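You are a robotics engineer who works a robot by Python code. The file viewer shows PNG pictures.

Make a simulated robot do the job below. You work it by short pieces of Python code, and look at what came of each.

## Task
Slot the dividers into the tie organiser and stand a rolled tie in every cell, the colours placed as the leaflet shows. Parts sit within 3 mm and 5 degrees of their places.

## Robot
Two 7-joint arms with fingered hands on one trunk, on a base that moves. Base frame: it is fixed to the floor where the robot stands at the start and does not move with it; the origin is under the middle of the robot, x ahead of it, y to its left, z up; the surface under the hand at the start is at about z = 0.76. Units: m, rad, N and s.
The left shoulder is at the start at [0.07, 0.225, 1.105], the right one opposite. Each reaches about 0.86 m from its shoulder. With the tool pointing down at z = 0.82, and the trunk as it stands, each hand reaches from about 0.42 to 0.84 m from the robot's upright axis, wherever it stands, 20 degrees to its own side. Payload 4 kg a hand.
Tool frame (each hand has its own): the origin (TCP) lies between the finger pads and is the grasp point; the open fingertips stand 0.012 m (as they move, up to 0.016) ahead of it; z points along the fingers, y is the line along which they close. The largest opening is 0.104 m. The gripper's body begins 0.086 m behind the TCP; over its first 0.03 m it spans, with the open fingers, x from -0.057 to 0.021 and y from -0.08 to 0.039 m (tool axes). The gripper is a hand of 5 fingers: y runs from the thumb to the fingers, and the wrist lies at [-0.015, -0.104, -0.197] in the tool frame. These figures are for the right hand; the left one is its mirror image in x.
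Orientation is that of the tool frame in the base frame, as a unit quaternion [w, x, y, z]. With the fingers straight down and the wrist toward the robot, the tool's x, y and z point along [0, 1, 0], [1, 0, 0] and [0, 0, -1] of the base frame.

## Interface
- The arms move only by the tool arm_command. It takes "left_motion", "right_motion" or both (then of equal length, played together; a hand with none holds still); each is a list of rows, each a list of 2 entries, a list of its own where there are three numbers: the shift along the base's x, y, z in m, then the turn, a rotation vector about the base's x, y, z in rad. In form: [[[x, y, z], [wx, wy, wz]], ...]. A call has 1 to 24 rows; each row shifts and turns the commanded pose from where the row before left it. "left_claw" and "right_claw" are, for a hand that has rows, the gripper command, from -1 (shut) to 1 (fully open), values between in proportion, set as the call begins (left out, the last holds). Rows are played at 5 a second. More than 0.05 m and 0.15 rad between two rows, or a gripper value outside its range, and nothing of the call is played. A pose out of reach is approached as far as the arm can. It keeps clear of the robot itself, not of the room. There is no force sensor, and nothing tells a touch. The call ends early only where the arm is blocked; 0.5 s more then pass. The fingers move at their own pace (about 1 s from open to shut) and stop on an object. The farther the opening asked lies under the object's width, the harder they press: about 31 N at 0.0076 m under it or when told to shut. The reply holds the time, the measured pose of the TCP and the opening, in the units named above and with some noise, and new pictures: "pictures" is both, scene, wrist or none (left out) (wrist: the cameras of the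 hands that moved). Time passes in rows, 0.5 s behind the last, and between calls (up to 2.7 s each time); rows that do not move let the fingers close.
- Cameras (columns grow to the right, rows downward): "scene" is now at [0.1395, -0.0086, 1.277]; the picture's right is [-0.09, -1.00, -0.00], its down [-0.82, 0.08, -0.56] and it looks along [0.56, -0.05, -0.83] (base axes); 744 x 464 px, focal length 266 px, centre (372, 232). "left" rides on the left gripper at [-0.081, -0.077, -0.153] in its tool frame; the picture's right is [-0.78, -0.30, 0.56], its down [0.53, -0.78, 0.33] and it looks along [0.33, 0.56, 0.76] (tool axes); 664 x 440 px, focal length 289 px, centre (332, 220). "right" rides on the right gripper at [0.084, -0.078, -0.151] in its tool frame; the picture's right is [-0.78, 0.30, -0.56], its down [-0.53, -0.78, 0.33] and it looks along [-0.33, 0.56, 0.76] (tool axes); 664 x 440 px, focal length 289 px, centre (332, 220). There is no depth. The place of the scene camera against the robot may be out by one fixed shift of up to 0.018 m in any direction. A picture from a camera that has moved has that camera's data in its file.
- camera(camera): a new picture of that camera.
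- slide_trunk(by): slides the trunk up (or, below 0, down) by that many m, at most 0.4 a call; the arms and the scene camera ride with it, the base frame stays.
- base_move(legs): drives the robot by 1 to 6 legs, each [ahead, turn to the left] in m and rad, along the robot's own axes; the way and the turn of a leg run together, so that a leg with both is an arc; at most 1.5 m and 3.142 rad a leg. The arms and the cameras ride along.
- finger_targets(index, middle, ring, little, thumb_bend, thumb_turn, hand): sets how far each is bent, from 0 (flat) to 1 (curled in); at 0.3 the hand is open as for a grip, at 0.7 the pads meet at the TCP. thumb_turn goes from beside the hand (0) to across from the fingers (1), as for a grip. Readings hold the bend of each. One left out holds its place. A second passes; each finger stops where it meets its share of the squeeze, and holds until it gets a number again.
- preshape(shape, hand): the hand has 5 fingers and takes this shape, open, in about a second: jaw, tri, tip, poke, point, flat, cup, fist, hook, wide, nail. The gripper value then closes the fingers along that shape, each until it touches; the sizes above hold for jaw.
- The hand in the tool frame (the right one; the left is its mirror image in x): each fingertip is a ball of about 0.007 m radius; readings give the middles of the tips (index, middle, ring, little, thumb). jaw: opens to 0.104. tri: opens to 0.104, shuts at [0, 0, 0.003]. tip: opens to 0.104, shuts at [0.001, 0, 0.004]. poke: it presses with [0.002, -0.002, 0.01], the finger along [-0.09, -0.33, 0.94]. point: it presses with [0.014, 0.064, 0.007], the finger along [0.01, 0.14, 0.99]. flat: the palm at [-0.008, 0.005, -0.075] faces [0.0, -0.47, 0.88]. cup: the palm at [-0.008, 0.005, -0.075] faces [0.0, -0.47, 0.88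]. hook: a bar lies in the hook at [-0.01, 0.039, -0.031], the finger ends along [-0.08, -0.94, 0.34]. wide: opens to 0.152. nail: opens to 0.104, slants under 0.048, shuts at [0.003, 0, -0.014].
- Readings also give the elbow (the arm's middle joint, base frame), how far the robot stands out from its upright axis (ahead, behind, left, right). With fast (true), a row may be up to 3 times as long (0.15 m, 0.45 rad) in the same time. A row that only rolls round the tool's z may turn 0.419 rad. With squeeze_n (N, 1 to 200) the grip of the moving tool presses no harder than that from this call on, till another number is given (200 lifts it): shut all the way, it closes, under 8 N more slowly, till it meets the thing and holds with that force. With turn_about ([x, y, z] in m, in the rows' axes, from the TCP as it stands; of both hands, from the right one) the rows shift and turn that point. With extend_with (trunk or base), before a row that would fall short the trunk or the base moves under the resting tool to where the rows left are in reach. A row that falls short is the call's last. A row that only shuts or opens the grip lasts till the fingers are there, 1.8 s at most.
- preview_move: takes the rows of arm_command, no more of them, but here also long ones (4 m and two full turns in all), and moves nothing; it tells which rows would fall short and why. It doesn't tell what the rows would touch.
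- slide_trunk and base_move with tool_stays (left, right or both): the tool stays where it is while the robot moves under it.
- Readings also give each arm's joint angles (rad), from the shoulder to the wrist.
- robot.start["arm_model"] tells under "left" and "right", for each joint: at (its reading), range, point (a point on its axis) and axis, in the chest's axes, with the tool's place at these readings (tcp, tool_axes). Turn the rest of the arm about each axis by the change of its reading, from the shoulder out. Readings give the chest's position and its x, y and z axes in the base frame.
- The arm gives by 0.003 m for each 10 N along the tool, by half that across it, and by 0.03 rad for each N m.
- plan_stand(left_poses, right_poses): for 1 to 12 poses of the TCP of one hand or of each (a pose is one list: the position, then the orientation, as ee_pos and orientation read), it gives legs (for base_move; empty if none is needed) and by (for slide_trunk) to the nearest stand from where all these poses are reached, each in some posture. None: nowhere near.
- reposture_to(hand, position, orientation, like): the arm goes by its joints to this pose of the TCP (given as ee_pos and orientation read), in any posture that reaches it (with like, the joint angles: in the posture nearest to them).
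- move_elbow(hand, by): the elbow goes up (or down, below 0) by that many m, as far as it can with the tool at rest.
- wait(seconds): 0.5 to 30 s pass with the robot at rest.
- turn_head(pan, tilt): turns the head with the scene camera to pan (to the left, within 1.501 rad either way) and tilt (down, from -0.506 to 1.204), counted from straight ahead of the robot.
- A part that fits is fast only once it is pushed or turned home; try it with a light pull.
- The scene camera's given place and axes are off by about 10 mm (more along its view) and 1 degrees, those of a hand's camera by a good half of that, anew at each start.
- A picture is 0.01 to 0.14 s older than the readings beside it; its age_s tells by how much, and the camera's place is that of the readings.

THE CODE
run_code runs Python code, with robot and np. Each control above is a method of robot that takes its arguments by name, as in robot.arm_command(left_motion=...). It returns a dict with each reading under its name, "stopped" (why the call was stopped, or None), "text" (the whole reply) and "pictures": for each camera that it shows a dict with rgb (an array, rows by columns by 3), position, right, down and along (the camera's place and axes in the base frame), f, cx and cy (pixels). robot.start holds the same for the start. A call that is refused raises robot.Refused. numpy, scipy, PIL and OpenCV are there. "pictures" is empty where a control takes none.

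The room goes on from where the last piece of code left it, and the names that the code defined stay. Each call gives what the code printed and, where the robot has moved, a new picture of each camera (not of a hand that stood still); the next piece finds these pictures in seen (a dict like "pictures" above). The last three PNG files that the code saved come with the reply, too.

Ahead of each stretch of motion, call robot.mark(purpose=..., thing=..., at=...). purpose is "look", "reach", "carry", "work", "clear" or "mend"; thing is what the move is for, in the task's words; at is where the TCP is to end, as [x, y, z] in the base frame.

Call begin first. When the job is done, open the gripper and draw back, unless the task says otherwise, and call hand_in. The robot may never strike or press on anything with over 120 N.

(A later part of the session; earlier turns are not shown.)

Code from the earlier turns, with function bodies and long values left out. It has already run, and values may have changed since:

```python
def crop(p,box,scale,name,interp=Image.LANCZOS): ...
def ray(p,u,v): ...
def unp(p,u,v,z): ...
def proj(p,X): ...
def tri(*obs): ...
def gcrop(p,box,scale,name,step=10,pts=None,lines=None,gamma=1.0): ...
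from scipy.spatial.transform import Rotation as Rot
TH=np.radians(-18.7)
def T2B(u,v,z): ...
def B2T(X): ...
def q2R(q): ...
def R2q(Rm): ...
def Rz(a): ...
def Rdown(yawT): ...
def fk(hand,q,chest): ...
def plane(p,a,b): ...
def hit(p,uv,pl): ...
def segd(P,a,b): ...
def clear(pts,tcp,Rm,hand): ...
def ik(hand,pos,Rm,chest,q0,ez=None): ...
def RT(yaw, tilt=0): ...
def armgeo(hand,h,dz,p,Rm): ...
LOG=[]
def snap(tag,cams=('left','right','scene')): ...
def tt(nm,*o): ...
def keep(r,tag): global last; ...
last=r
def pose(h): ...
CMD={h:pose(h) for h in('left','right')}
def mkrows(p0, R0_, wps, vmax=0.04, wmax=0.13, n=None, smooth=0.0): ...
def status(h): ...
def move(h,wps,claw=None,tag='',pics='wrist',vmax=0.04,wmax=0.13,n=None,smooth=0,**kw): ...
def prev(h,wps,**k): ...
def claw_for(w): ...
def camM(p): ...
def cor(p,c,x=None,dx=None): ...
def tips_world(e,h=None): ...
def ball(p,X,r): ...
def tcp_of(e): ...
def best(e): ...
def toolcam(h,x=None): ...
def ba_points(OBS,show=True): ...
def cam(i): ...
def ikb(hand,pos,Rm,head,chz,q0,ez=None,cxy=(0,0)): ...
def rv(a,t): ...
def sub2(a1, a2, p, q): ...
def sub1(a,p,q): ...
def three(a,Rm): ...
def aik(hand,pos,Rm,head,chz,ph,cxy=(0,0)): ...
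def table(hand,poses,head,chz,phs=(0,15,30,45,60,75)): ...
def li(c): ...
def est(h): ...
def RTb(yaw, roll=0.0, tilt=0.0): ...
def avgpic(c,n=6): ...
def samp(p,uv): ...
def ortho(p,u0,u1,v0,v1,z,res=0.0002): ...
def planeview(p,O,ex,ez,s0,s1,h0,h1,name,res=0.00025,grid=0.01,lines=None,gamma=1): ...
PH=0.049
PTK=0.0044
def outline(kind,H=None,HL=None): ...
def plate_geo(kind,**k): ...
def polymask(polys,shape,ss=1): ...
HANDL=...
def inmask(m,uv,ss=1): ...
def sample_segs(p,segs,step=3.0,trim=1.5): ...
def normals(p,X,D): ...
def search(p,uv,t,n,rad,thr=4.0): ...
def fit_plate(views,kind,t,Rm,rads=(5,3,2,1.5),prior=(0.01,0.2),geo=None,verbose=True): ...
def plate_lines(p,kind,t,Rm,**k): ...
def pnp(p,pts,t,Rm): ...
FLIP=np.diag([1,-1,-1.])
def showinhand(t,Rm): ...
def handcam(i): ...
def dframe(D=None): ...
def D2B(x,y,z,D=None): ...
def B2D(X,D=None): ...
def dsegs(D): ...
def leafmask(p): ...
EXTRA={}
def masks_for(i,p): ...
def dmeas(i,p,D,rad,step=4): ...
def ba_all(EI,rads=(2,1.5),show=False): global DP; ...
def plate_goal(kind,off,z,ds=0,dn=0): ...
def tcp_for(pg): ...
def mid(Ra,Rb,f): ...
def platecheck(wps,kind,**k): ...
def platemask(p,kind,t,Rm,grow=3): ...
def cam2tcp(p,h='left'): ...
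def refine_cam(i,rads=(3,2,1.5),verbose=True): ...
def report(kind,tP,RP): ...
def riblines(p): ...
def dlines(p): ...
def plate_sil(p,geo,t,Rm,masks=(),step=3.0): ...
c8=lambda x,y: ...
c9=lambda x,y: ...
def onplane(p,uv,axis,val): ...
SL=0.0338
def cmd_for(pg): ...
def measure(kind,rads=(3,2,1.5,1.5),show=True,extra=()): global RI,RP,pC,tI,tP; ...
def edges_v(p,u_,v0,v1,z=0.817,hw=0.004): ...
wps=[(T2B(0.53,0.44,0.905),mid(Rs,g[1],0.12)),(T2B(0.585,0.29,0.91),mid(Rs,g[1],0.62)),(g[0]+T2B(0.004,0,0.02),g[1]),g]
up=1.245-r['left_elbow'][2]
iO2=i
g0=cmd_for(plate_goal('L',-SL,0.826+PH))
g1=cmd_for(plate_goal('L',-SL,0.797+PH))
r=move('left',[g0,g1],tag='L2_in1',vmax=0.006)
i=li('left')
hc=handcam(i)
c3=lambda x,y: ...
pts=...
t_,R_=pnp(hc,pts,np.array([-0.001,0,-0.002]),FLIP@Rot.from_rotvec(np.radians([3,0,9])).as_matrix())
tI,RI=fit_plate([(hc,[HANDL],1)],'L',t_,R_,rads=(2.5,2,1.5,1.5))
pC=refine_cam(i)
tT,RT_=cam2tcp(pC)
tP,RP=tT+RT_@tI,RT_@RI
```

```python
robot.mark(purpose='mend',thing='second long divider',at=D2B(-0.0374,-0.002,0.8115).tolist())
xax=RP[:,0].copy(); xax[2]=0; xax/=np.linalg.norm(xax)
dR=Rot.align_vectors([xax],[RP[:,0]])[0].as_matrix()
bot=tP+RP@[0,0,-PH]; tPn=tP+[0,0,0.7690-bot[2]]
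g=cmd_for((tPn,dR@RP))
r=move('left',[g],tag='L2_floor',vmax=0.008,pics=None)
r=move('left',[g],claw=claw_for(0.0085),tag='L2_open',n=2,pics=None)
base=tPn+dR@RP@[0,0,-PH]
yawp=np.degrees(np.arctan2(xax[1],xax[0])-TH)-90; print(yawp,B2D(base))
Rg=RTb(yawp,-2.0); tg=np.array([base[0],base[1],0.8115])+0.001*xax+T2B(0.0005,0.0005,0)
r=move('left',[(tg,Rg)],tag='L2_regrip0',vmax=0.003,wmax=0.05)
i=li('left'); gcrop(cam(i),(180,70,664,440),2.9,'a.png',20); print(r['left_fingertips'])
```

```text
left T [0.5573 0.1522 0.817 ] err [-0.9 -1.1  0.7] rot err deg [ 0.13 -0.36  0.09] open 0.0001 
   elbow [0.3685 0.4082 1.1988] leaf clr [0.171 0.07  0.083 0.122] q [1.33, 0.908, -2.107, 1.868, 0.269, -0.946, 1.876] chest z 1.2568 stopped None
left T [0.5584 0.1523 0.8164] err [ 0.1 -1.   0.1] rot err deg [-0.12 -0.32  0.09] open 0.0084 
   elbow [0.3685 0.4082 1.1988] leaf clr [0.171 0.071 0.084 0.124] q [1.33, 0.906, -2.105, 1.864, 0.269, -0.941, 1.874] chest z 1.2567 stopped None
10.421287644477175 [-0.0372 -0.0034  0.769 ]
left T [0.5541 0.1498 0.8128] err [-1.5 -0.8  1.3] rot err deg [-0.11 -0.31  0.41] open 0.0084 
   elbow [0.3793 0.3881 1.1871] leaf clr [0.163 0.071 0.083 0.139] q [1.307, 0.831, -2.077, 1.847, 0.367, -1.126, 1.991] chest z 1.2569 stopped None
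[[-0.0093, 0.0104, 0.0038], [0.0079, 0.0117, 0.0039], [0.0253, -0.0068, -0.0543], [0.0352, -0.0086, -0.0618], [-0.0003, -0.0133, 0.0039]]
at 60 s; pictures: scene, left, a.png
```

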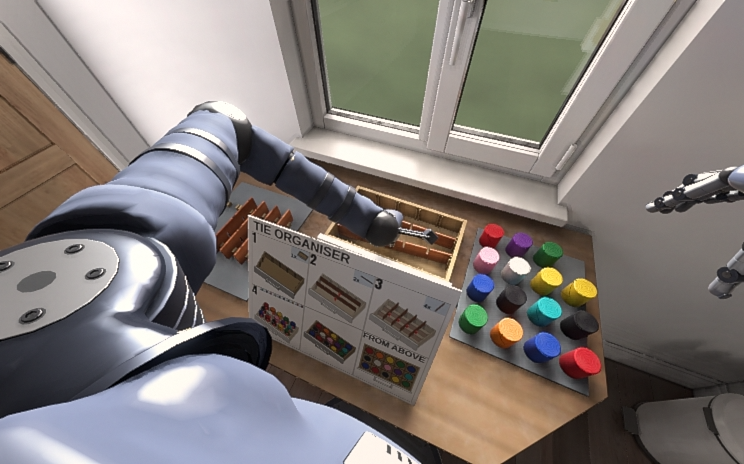

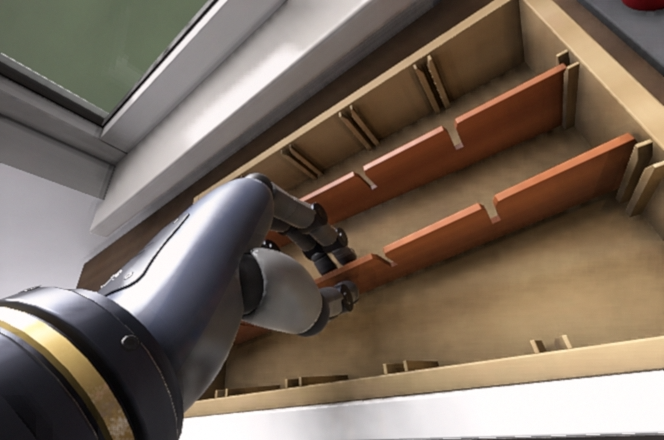

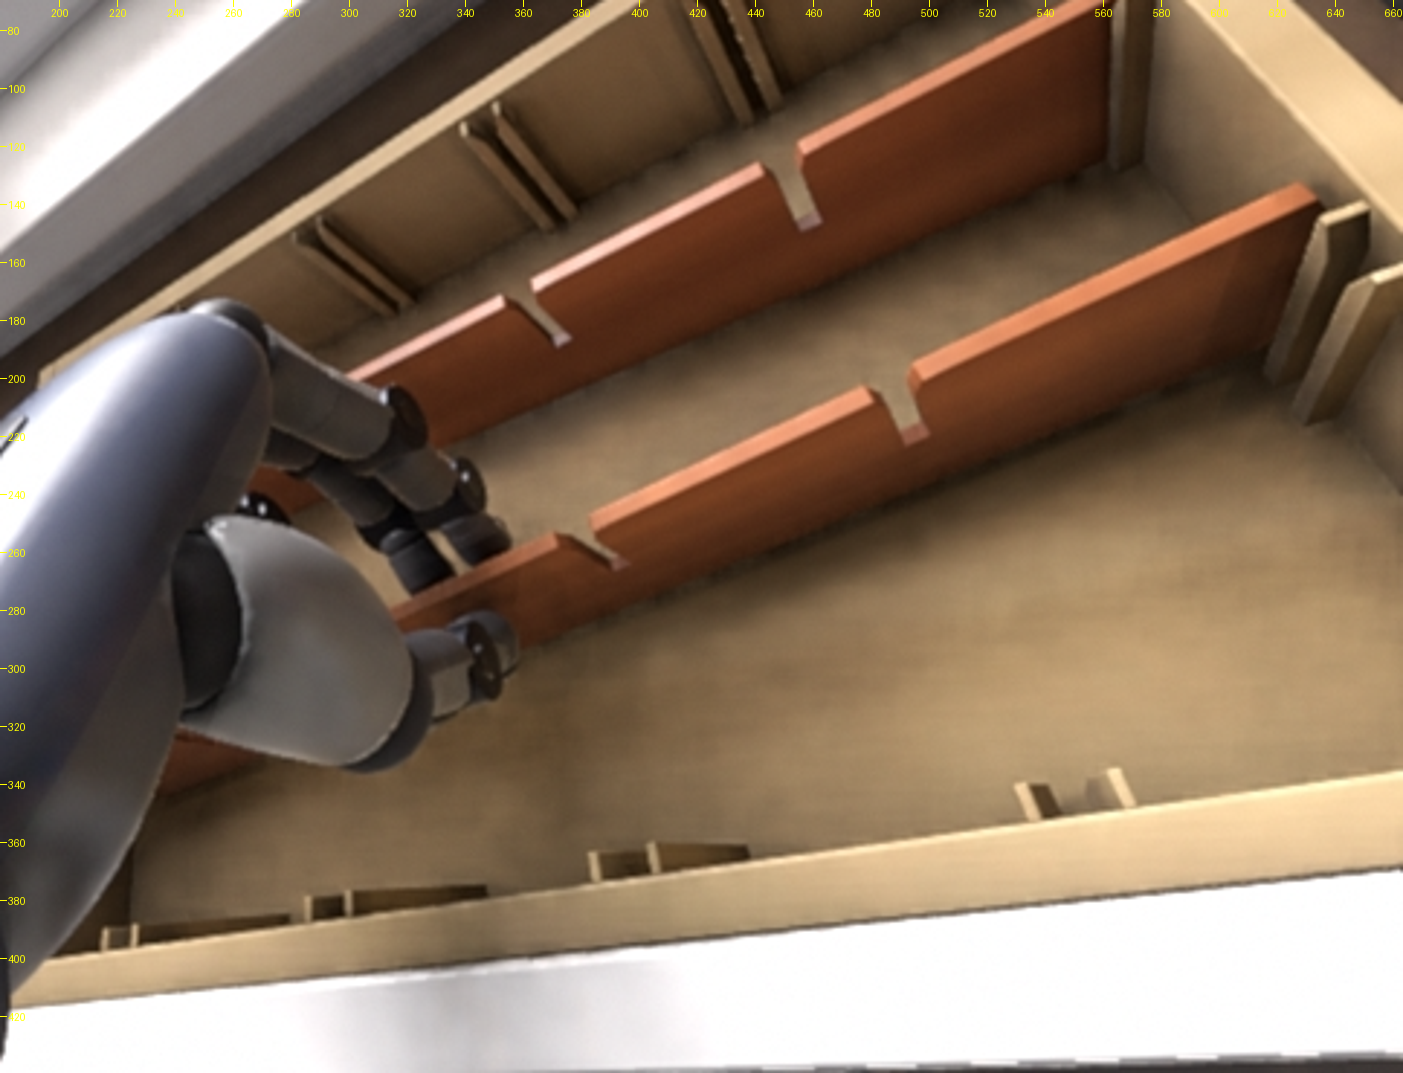

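```python
i=avgpic('left',4); hc=handcam(i); c29=lambda x,y:(x/2.9+179.5,y/2.9+69.5)
pts=[((-0.1642,-PTK/2,0),c29(1298,182)),((-0.10125+0.0026,PTK/2,-0.0245),c29(906,446)),((-0.10125-0.0026,PTK/2,-0.0245),c29(930,436)),((-0.03375-0.0026,PTK/2,-0.0245),c29(630,564)),((-0.03375-0.0041,-PTK/2,0),c29(589,515)),((-0.10125+0.0041,-PTK/2,0),c29(862,386)),((0.10125,PTK/2,-0.0245),c29(224,742))]
t_,R_=pnp(hc,pts,np.array([-0.001,0,-0.005]),FLIP@Rot.from_rotvec(np.radians([0,0,-6])).as_matrix()); showinhand(t_,R_)
tI,RI=fit_plate([(hc,[HANDL],1)],'L',t_,R_,rads=(2.5,2,1.5,1.5)); showinhand(tI,RI)
EXTRA[i]=[platemask(hc,'L',tI,RI)]; pC=refine_cam(i); tT,RT_=cam2tcp(pC); tP,RP=tT+RT_@tI,RT_@RI; report('L',tP,RP)
gcrop(pC,(180,70,664,440),2.9,'a.png',20,lines=plate_lines(pC,'L',tP,RP)+dlines(pC))
```

```text
pnp res [-0.1 -0.1 -0.7  0.3  0.1 -0.1  0.9  0.1 -0.7  0.2  0.5 -0.1 -0.1 -0.3]
in hand mm [ 0.04  1.01 -5.12] rot deg (roll,pitch,yaw in plate axes) [ 1.63  0.45 -6.03]
n [200] med res 0.14 sd mm [0.21 0.39 0.83] deg [0.13 0.27 0.12]
in hand mm [-0.47  1.47 -4.87] rot deg (roll,pitch,yaw in plate axes) [ 2.55 -0.42 -5.79]
cam shift [-0.47 -0.26  0.17] [0.02 0.07 0.04] {0: (95, -0.09), 2: (89, -0.38), 3: (130, 0.29), 4: (117, 0.03), 5: (1, 0.15), 6: (66, 0.55), 7: (132, -0.26), 8: (14, 0.38)}
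near/right top [ -19.9 -167.2  815.6] bottom [ -20.2 -166.9  766.6]
middle top [-36.5  -2.1 816.9] bottom [-36.9  -1.7 767.9]
far/left top [-53.2 163.1 818.2] bottom [-53.6 163.4 769.2]
at 60 s; pictures: a.png
```

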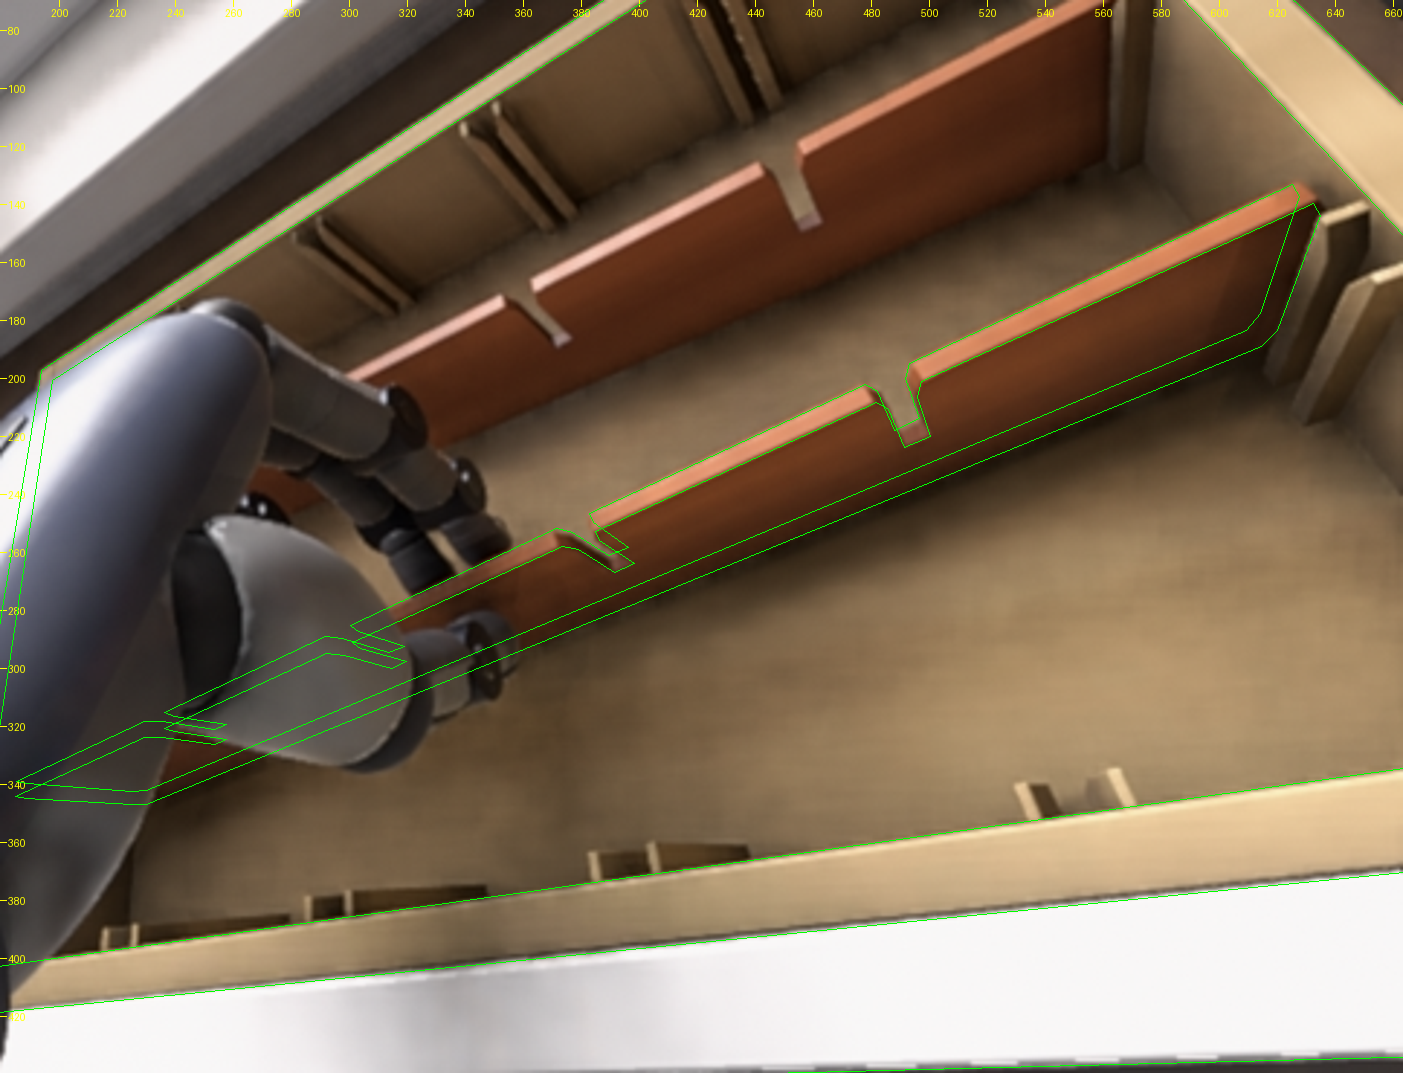

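```python
c,Rc=CMD['left']; Rg=Rz(np.radians(-2.0))@Rc
r=move('left',[(c+T2B(0.0008,0,-0.0005),Rg)],claw=claw_for(0.0012),tag='L2_regrip',n=3)
print(r['left_fingertips'],r['left_bend'])
c,Rc=CMD['left']
r=move('left',[(c+[0,0,0.008],Rc)],tag='L2_lift2a',n=2)
print(r['left_fingertips'],r['left_bend'])
def fit_multi(i,kind,t0,yaws=(-6,-3,0,3,6),rolls=(0,4,8),masks=None):
    hc=handcam(i); geo=plate_geo(kind); masks=masks or [HANDL]; res=[]
    for yw in yaws:
        for rl in rolls:
            try:
                t_,R_=fit_plate([(hc,masks,1)],kind,np.array(t0,float),FLIP@Rot.from_rotvec(np.radians([rl,0,yw])).as_matrix(),rads=(6,4,2.5,1.5),verbose=False,prior=(0.004,0.15))
                X,uv,tt_,n=plate_sil(hc,geo,t_,R_,masks); m,ok=search(hc,uv,tt_,n,1.5); e=np.abs(((m-uv)*n).sum(1))
                res.append((float(np.mean(ok*np.exp(-(e/0.4)**2))),t_,R_))
            except Exception as ex_: pass
    res.sort(key=lambda a:-a[0]); print('scores',[round(a[0],2) for a in res[:5]]); return res[0][1],res[0][2]
def measure(kind,rads=(3,2,1.5,1.5),show=True,extra=(),multi=False):
    global tI,RI,tP,RP,pC
    i=avgpic('left',4); hc=handcam(i); masks=[HANDL]+list(extra)
    def score(t_,R_):
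        X,uv,tt_,n=plate_sil(hc,plate_geo(kind),t_,R_,masks); m,ok=search(hc,uv,tt_,n,1.5); return float(np.mean(ok*np.exp(-(((m-uv)*n).sum(1)/0.4)**2)))
    try:
        t_,R_=fit_plate([(hc,masks,1)],kind,tI,RI,rads=rads); sc=score(t_,R_)
    except Exception: sc=0
    if multi or sc<0.65:
        t_,R_=fit_multi(i,kind,[tI[0],0.001,tI[2]],masks=masks); t_,R_=fit_plate([(hc,masks,1)],kind,t_,R_,rads=(2,1.5)); sc=score(t_,R_)
    tI,RI=t_,R_; print('score',round(sc,2)); showinhand(tI,RI)
    EXTRA[i]=[platemask(hc,kind,tI,RI)]
    pC=refine_cam(i); tT,RT_=cam2tcp(pC); tP,RP=tT+RT_@tI,RT_@RI; report(kind,tP,RP)
    print('tcp seen - cmd',B2T(tT-CMD['left'][0])*1000,np.degrees(B2T(Rot.from_matrix(RT_@CMD['left'][1].T).as_rotvec())).round(2))
    if show: gcrop(pC,(180,70,664,440),2.9,'a.png',20,lines=plate_lines(pC,kind,tP,RP)+dlines(pC))
    return i
i=measure('L',multi=True)
```

```text
left T [0.5553 0.1503 0.812 ] err [-1.1 -0.3  1. ] rot err deg [-0.02 -0.21  0.3 ] open 0.0002 
   elbow [0.3778 0.3901 1.1878] leaf clr [0.165 0.072 0.085 0.138] q [1.311, 0.84, -2.082, 1.845, 0.356, -1.096, 1.965] chest z 1.2569 stopped None
[[-0.0087, 0.0058, 0.0029], [0.0076, 0.0066, 0.0032], [0.0247, -0.0078, -0.0587], [0.0359, -0.008, -0.0654], [-0.0001, -0.0064, 0.002]] [0.7, 0.7, 0.98, 0.99, 0.7, 1.0]
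left T [0.5562 0.1495 0.8203] err [-0.2 -1.   1.3] rot err deg [-0.02 -0.21  0.3 ] open 0.0002 
   elbow [0.3771 0.3949 1.1903] leaf clr [0.168 0.075 0.083 0.135] q [1.326, 0.85, -2.075, 1.864, 0.37, -1.105, 1.95] chest z 1.2569 stopped None
[[-0.0087, 0.0058, 0.0029], [0.0077, 0.0068, 0.0034], [0.0248, -0.0058, -0.0642], [0.0373, -0.0071, -0.0686], [-0.0001, -0.0064, 0.002]] [0.7, 0.7, 1.0, 1.0, 0.7, 1.0]
n [212] med res 0.04 sd mm [0.16 0.34 0.81] deg [0.1  0.26 0.1 ]
scores [0.88, 0.86, 0.83, 0.83, 0.83]
n [212] med res 0.04 sd mm [0.17 0.28 0.69] deg [0.09 0.24 0.09]
score 0.88
in hand mm [ 1.1  -2.77 -8.77] rot deg (roll,pitch,yaw in plate axes) [ 0.92 -0.03 -4.8 ]
cam shift [-0.47 -0.16  0.45] [-0.1   0.    0.04] {0: (84, -0.11), 2: (87, -0.43), 3: (152, 0.14), 4: (87, 0.05), 6: (83, 0.44), 7: (142, -0.13), 8: (40, 0.03)}
near/right top [ -25.9 -166.8  828.9] bottom [ -24.8 -166.7  779.9]
middle top [-39.3  -1.4 829.1] bottom [-38.2  -1.2 780.1]
far/left top [-52.8 164.1 829.4] bottom [-51.7 164.3 780.4]
tcp seen - cmd [ 0.0221 -0.048   1.4692] [-0.06 -0.24  0.28]
at 62 s; pictures: scene, left, a.png
```

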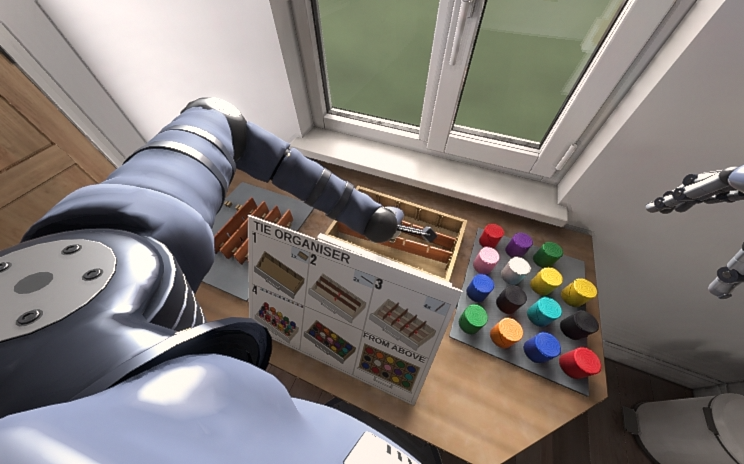

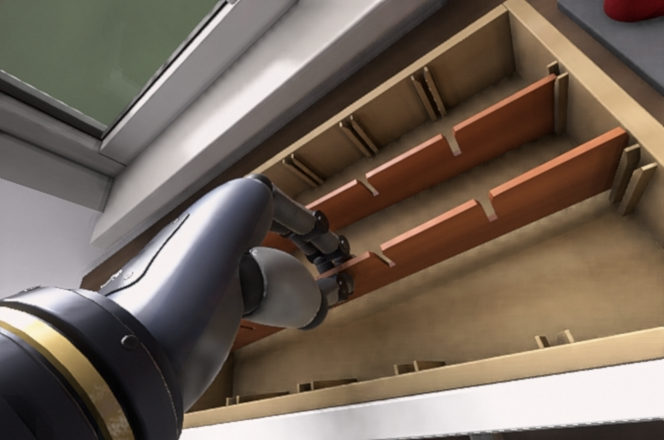

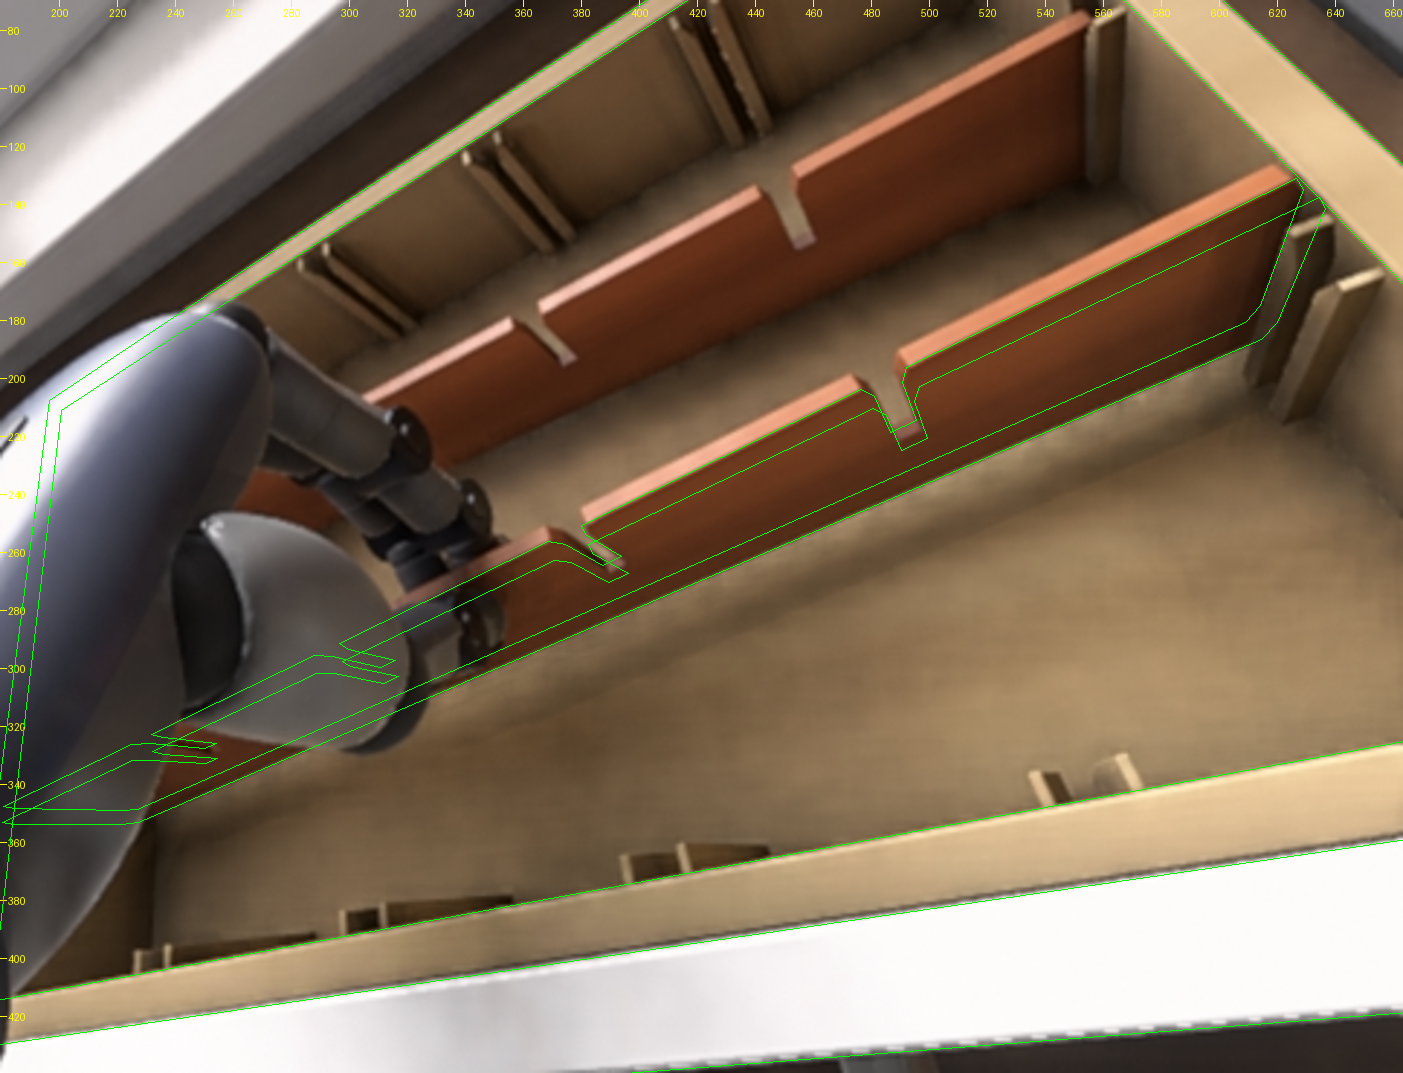

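```python
def plate_sil(p,geo,t,Rm,masks=(),step=3.0):
    E,F=geo; c=Rm.T@(p['position']-t)
    sil=[(Rm@a+t,Rm@b+t) for a,b,n1,n2 in E if ((c-a)@n1>0)!=((c-a)@n2>0)]
    X,D,K=sample_segs(p,sil,step,trim=1.0); uv,tt_,n=normals(p,X,D); sh=np.asarray(p['rgb']).shape
    m=polymask([proj(p,f_@Rm.T+t) for f_ in F],sh,4)
    ok=inmask(m,uv+n,4)!=inmask(m,uv-n,4)
    cr=[(Rm@a+t,Rm@b+t) for a,b,n1,n2 in E if (c-a)@n1>0 and (c-a)@n2>0 and n1[2]>0.99 and abs(n2[1])>0.99 and a[2]>-0.001]
    if cr:
        X2,D2,_=sample_segs(p,cr,step*1.5,trim=1.0)
        if len(X2):
            uv2,t2,n2=normals(p,X2,D2); X=np.vstack([X,X2]);uv=np.vstack([uv,uv2]);tt_=np.vstack([tt_,t2]);n=np.vstack([n,n2]);ok=np.concatenate([ok,np.ones(len(X2),bool)])
    if len(masks): ok&=~inmask(polymask(masks,sh),uv)
    return X[ok],uv[ok],tt_[ok],n[ok]
tI=np.array([0,0.001,-0.006]); RI=FLIP@Rot.from_rotvec(np.radians([5,0,-4.8])).as_matrix()
i=measure('L',rads=(3,2,1.5,1.5))
```

```text
n [271] med res 0.14 sd mm [0.13 0.43 0.8 ] deg [0.12 0.25 0.11]
score 0.72
in hand mm [ 0.43  1.87 -7.07] rot deg (roll,pitch,yaw in plate axes) [ 5.97  0.41 -5.06]
cam shift [-0.46 -0.16  0.47] [-0.1   0.01  0.04] {0: (84, -0.11), 2: (87, -0.42), 3: (152, 0.14), 4: (87, 0.05), 6: (83, 0.44), 7: (142, -0.13), 8: (40, -0.05)}
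near/right top [ -21.9 -166.8  829.3] bottom [ -25.  -167.5  780.4]
middle top [-34.6  -1.2 827.6] bottom [-37.7  -2.  778.7]
far/left top [-47.3 164.3 826. ] bottom [-50.4 163.5 777.1]
tcp seen - cmd [ 0.0208 -0.0422  1.4815] [-0.06 -0.23  0.27]
at 62 s; pictures: a.png
```

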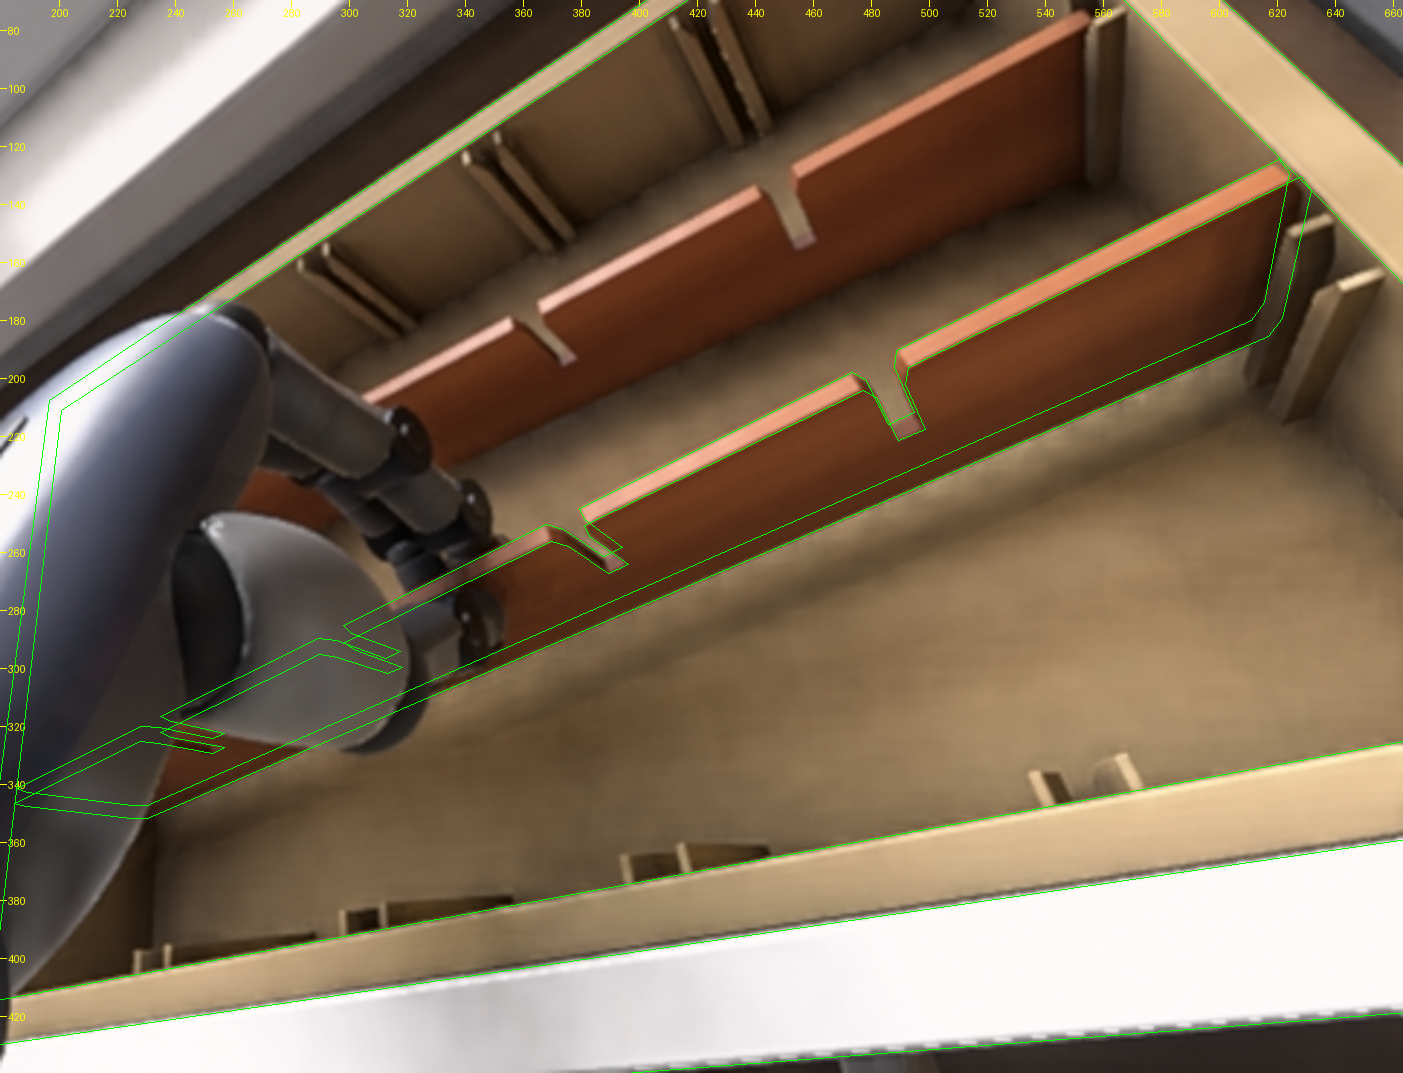

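```python
c,Rc=CMD['left']
g=cmd_for(plate_goal('L',-SL,0.829+PH))
r=move('left',[(c+T2B(0.001,0.001,0.01),Rc),(c+T2B(0.001,0.0015,0.052),Rc),g],tag='L2_over2',vmax=0.015,wmax=0.05)
print(r['left_fingertips'])
i=measure('L',rads=(5,3,2,1.5,1.5))
```

```text
left T [0.5563 0.1514 0.8702] err [-1.4 -0.6  0.9] rot err deg [-0.03  0.06  0.26] open 0.0003 
   elbow [0.3689 0.4107 1.2158] leaf clr [0.193 0.079 0.079 0.109] q [1.44, 0.93, -2.091, 2.004, 0.36, -1.138, 1.874] chest z 1.2538 stopped None
[[-0.0087, 0.0058, 0.0029], [0.0089, 0.0064, 0.0027], [0.0249, -0.0048, -0.0648], [0.0379, -0.005, -0.0711], [-0.0001, -0.0064, 0.002]]
n [272] med res 0.11 sd mm [0.17 0.28 0.51] deg [0.09 0.2  0.1 ]
score 0.81
in hand mm [ 0.94  1.99 -7.28] rot deg (roll,pitch,yaw in plate axes) [ 6.73 -0.57 -3.57]
cam shift [ 0.38 -0.42  0.58] [0.03 0.06 0.05] {0: (57, -0.17), 1: (17, -0.1), 2: (63, -0.24), 3: (157, -0.03), 4: (62, 0.05), 5: (15, -0.1), 6: (69, 0.31), 7: (141, 0.09), 8: (71, -0.0)}
near/right top [ -29.1 -165.8  874.3] bottom [ -30.1 -165.   825.3]
middle top [-33.6   0.1 877.3] bottom [-34.6   0.9 828.3]
far/left top [-38.2 166.  880.2] bottom [-39.2 166.8 831.2]
tcp seen - cmd [-0.0086 -0.4763  0.5135] [0.04 0.09 0.31]
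at 63 s; pictures: scene, left, a.png
```

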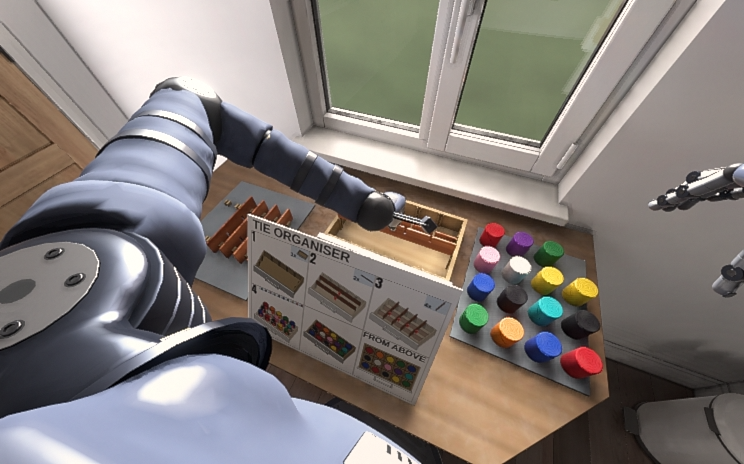

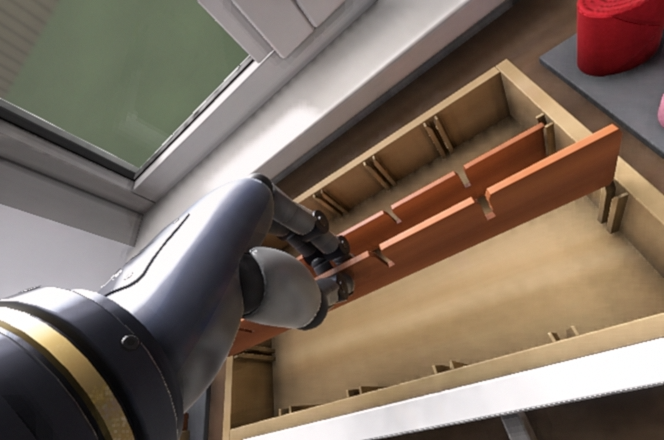

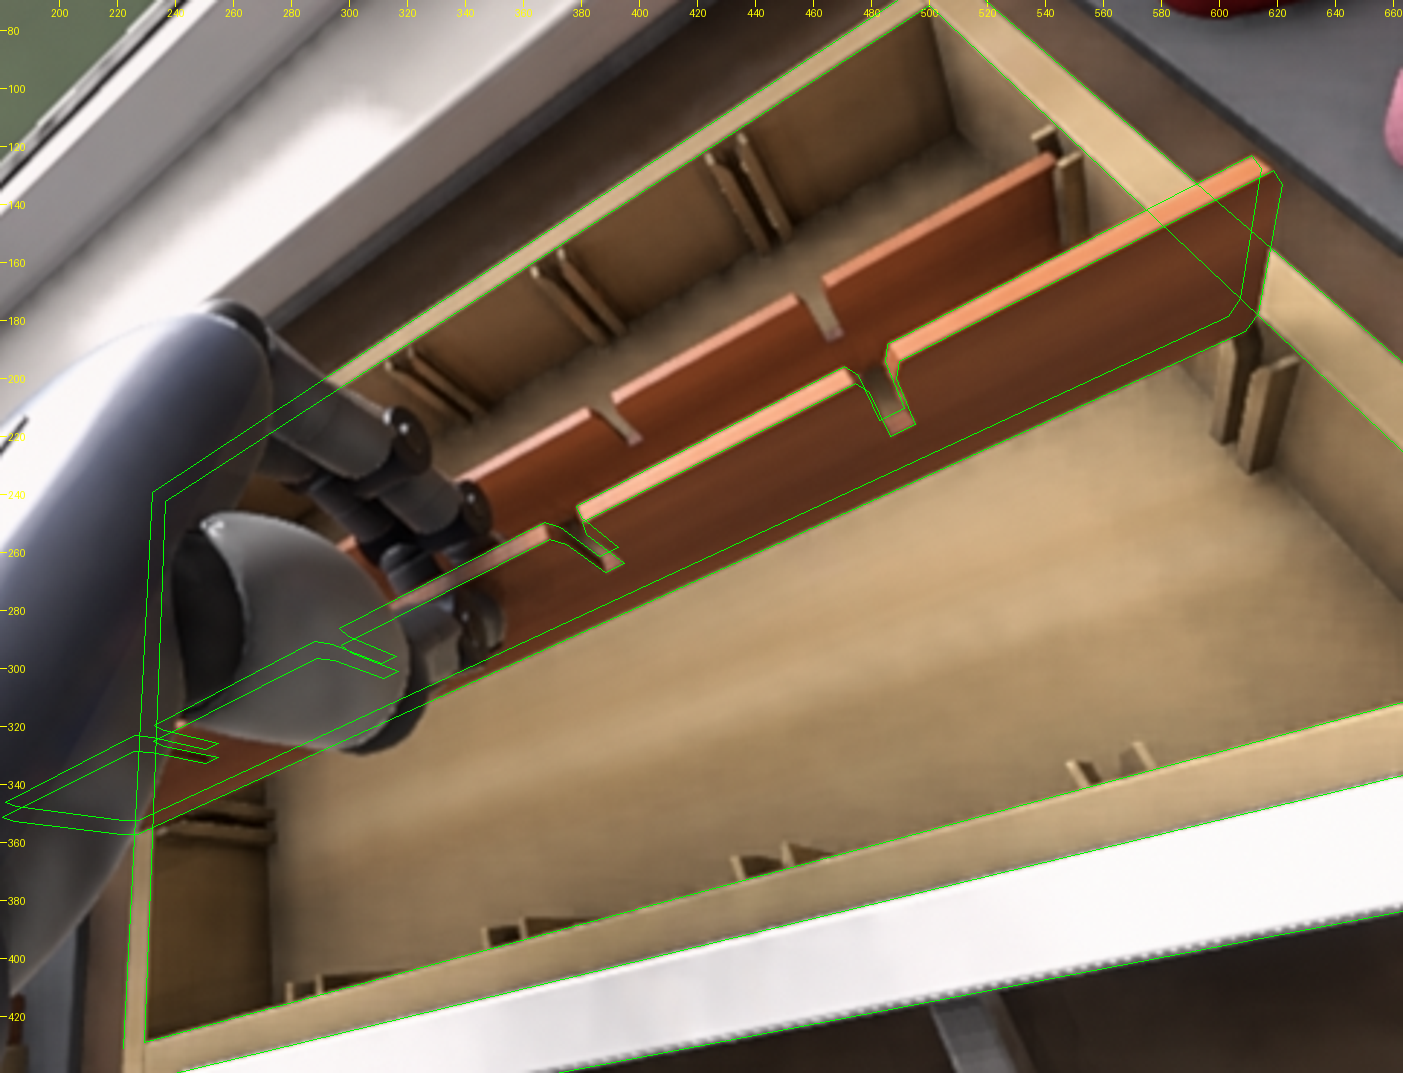

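```python
g0=cmd_for(plate_goal('L',-SL,0.8265+PH)); g1=cmd_for(plate_goal('L',-SL,0.825+PH)); g2=cmd_for(plate_goal('L',-SL,0.810+PH))
rows=mkrows(*CMD['left'],[g0],n=2)+mkrows(*g0,[g1],n=1)+mkrows(*g1,[g2],n=4)
r=keep(robot.arm_command(left_motion=rows,pictures='wrist'),'L2_in2'); CMD['left']=g2; status('left')
i=measure('L')
```

```text
left T [0.5572 0.1506 0.8523] err [-0.5 -1.2  1.3] rot err deg [-0.02  0.13 -0.26] open 0.0002 
   elbow [0.3674 0.4152 1.2077] leaf clr [0.184 0.069 0.07  0.107] q [1.405, 0.927, -2.115, 1.977, 0.276, -1.082, 1.915] chest z 1.2522 stopped None
n [230] med res 0.12 sd mm [0.15 0.45 0.72] deg [0.11 0.27 0.15]
scores [0.79, 0.55, 0.54, 0.44, 0.21]
n [258] med res 0.11 sd mm [0.14 0.34 0.63] deg [0.09 0.25 0.12]
score 0.82
in hand mm [ 0.17  1.83 -7.62] rot deg (roll,pitch,yaw in plate axes) [ 6.38 -4.36 -3.41]
cam shift [-1.39 -2.52 -1.74] [ 0.27 -0.25  0.17] {0: (58, -0.08), 1: (11, -0.68), 2: (76, -0.31), 3: (156, -0.27), 4: (64, -0.03), 5: (9, -0.66), 6: (81, 0.37), 7: (120, -0.09), 8: (64, 1.3)}
near/right top [ -34.2 -168.5  847.3] bottom [ -33.8 -165.   798.4]
middle top [-34.3  -2.9 859. ] bottom [-33.9   0.6 810.1]
far/left top [-34.4 162.7 870.7] bottom [-34.  166.1 821.8]
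tcp seen - cmd [-0.4145 -2.5348  0.203 ] [ 0.3  -0.14 -0.06]
at 65 s; pictures: scene, left, a.png
```

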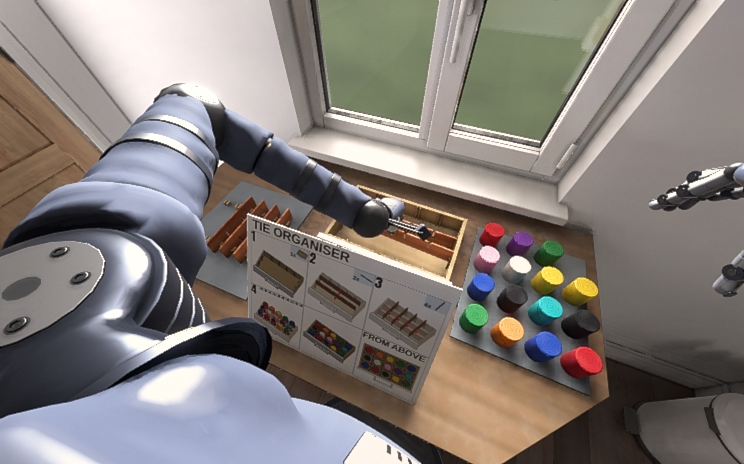

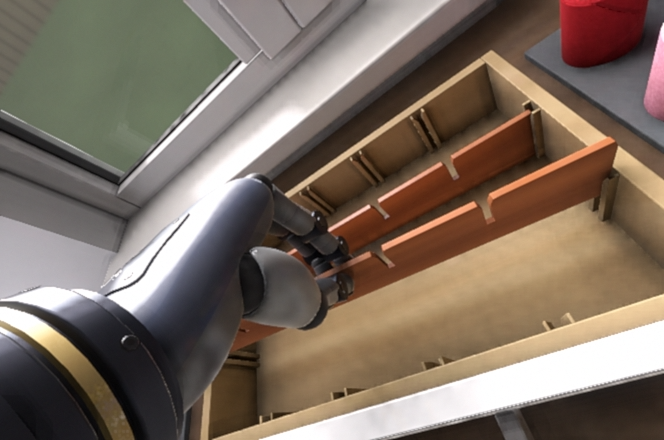

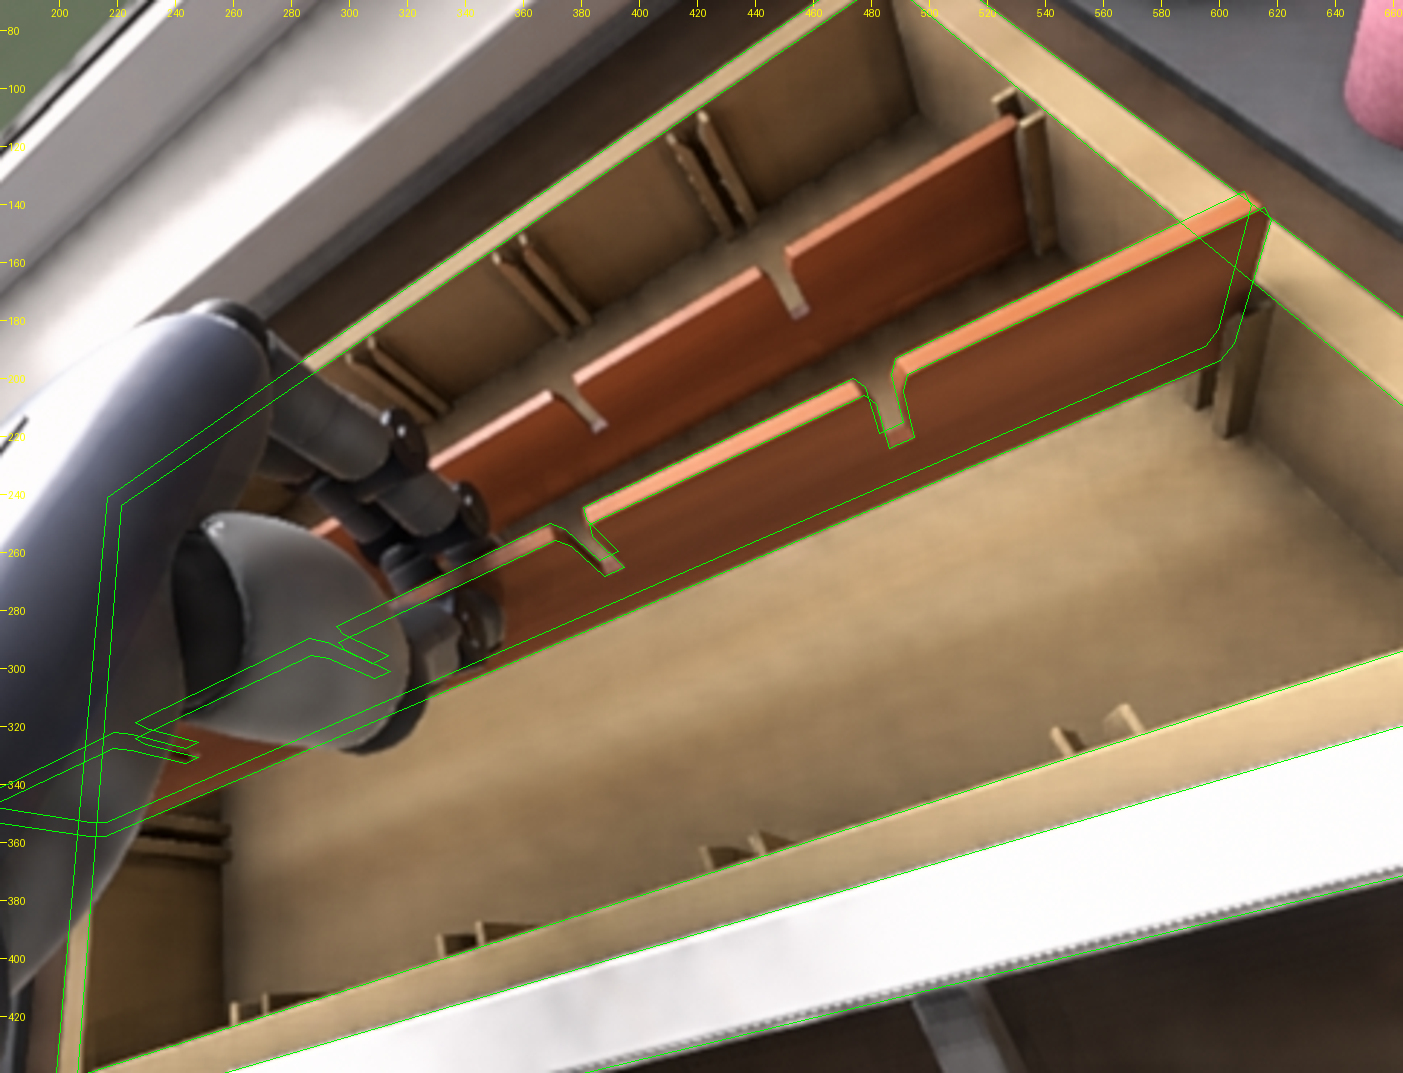

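```python
_dmeas=dmeas
def dmeas(i,p,D,rad,step=4):
    K,al,m,n=_dmeas(i,p,D,rad,step); ok=K!=8 if (LOG[i]['cam']=='left' and i>19) else np.ones(len(K),bool)
    return K[ok],al[ok],m[ok],n[ok]
pC=refine_cam(i); tT,RT_=cam2tcp(pC); tP,RP=tT+RT_@tI,RT_@RI; report('L',tP,RP)
gcrop(pC,(195,315,285,400),12,'a.png',10,gamma=0.7,lines=plate_lines(pC,'L',tP,RP)[:1]+dlines(pC))
_=snap('x',('right','scene')); iR=avgpic('right',4); iS=avgpic('scene',4)
gcrop(cam(iR),(0,0,200,200),6,'b.png',10,lines=plate_lines(cam(iR),'L',tP,RP)[:1])
gcrop(cam(iS),(305,185,470,270),8,'c.png',10,lines=plate_lines(cam(iS),'L',tP,RP)[:1])
```

```text
cam shift [-0.74 -0.82 -0.15] [-0.02  0.06  0.08] {0: (59, -0.09), 1: (12, -0.12), 2: (75, -0.22), 3: (156, -0.07), 4: (64, 0.01), 5: (8, -0.14), 6: (80, 0.27), 7: (121, 0.09)}
near/right top [ -34.6 -167.7  848.8] bottom [ -34.4 -164.5  799.9]
middle top [-34.4  -2.1 859.7] bottom [-34.2   1.1 810.8]
far/left top [-34.2 163.6 870.5] bottom [-34.  166.8 821.6]
at 65 s; pictures: a.png, b.png, c.png
```

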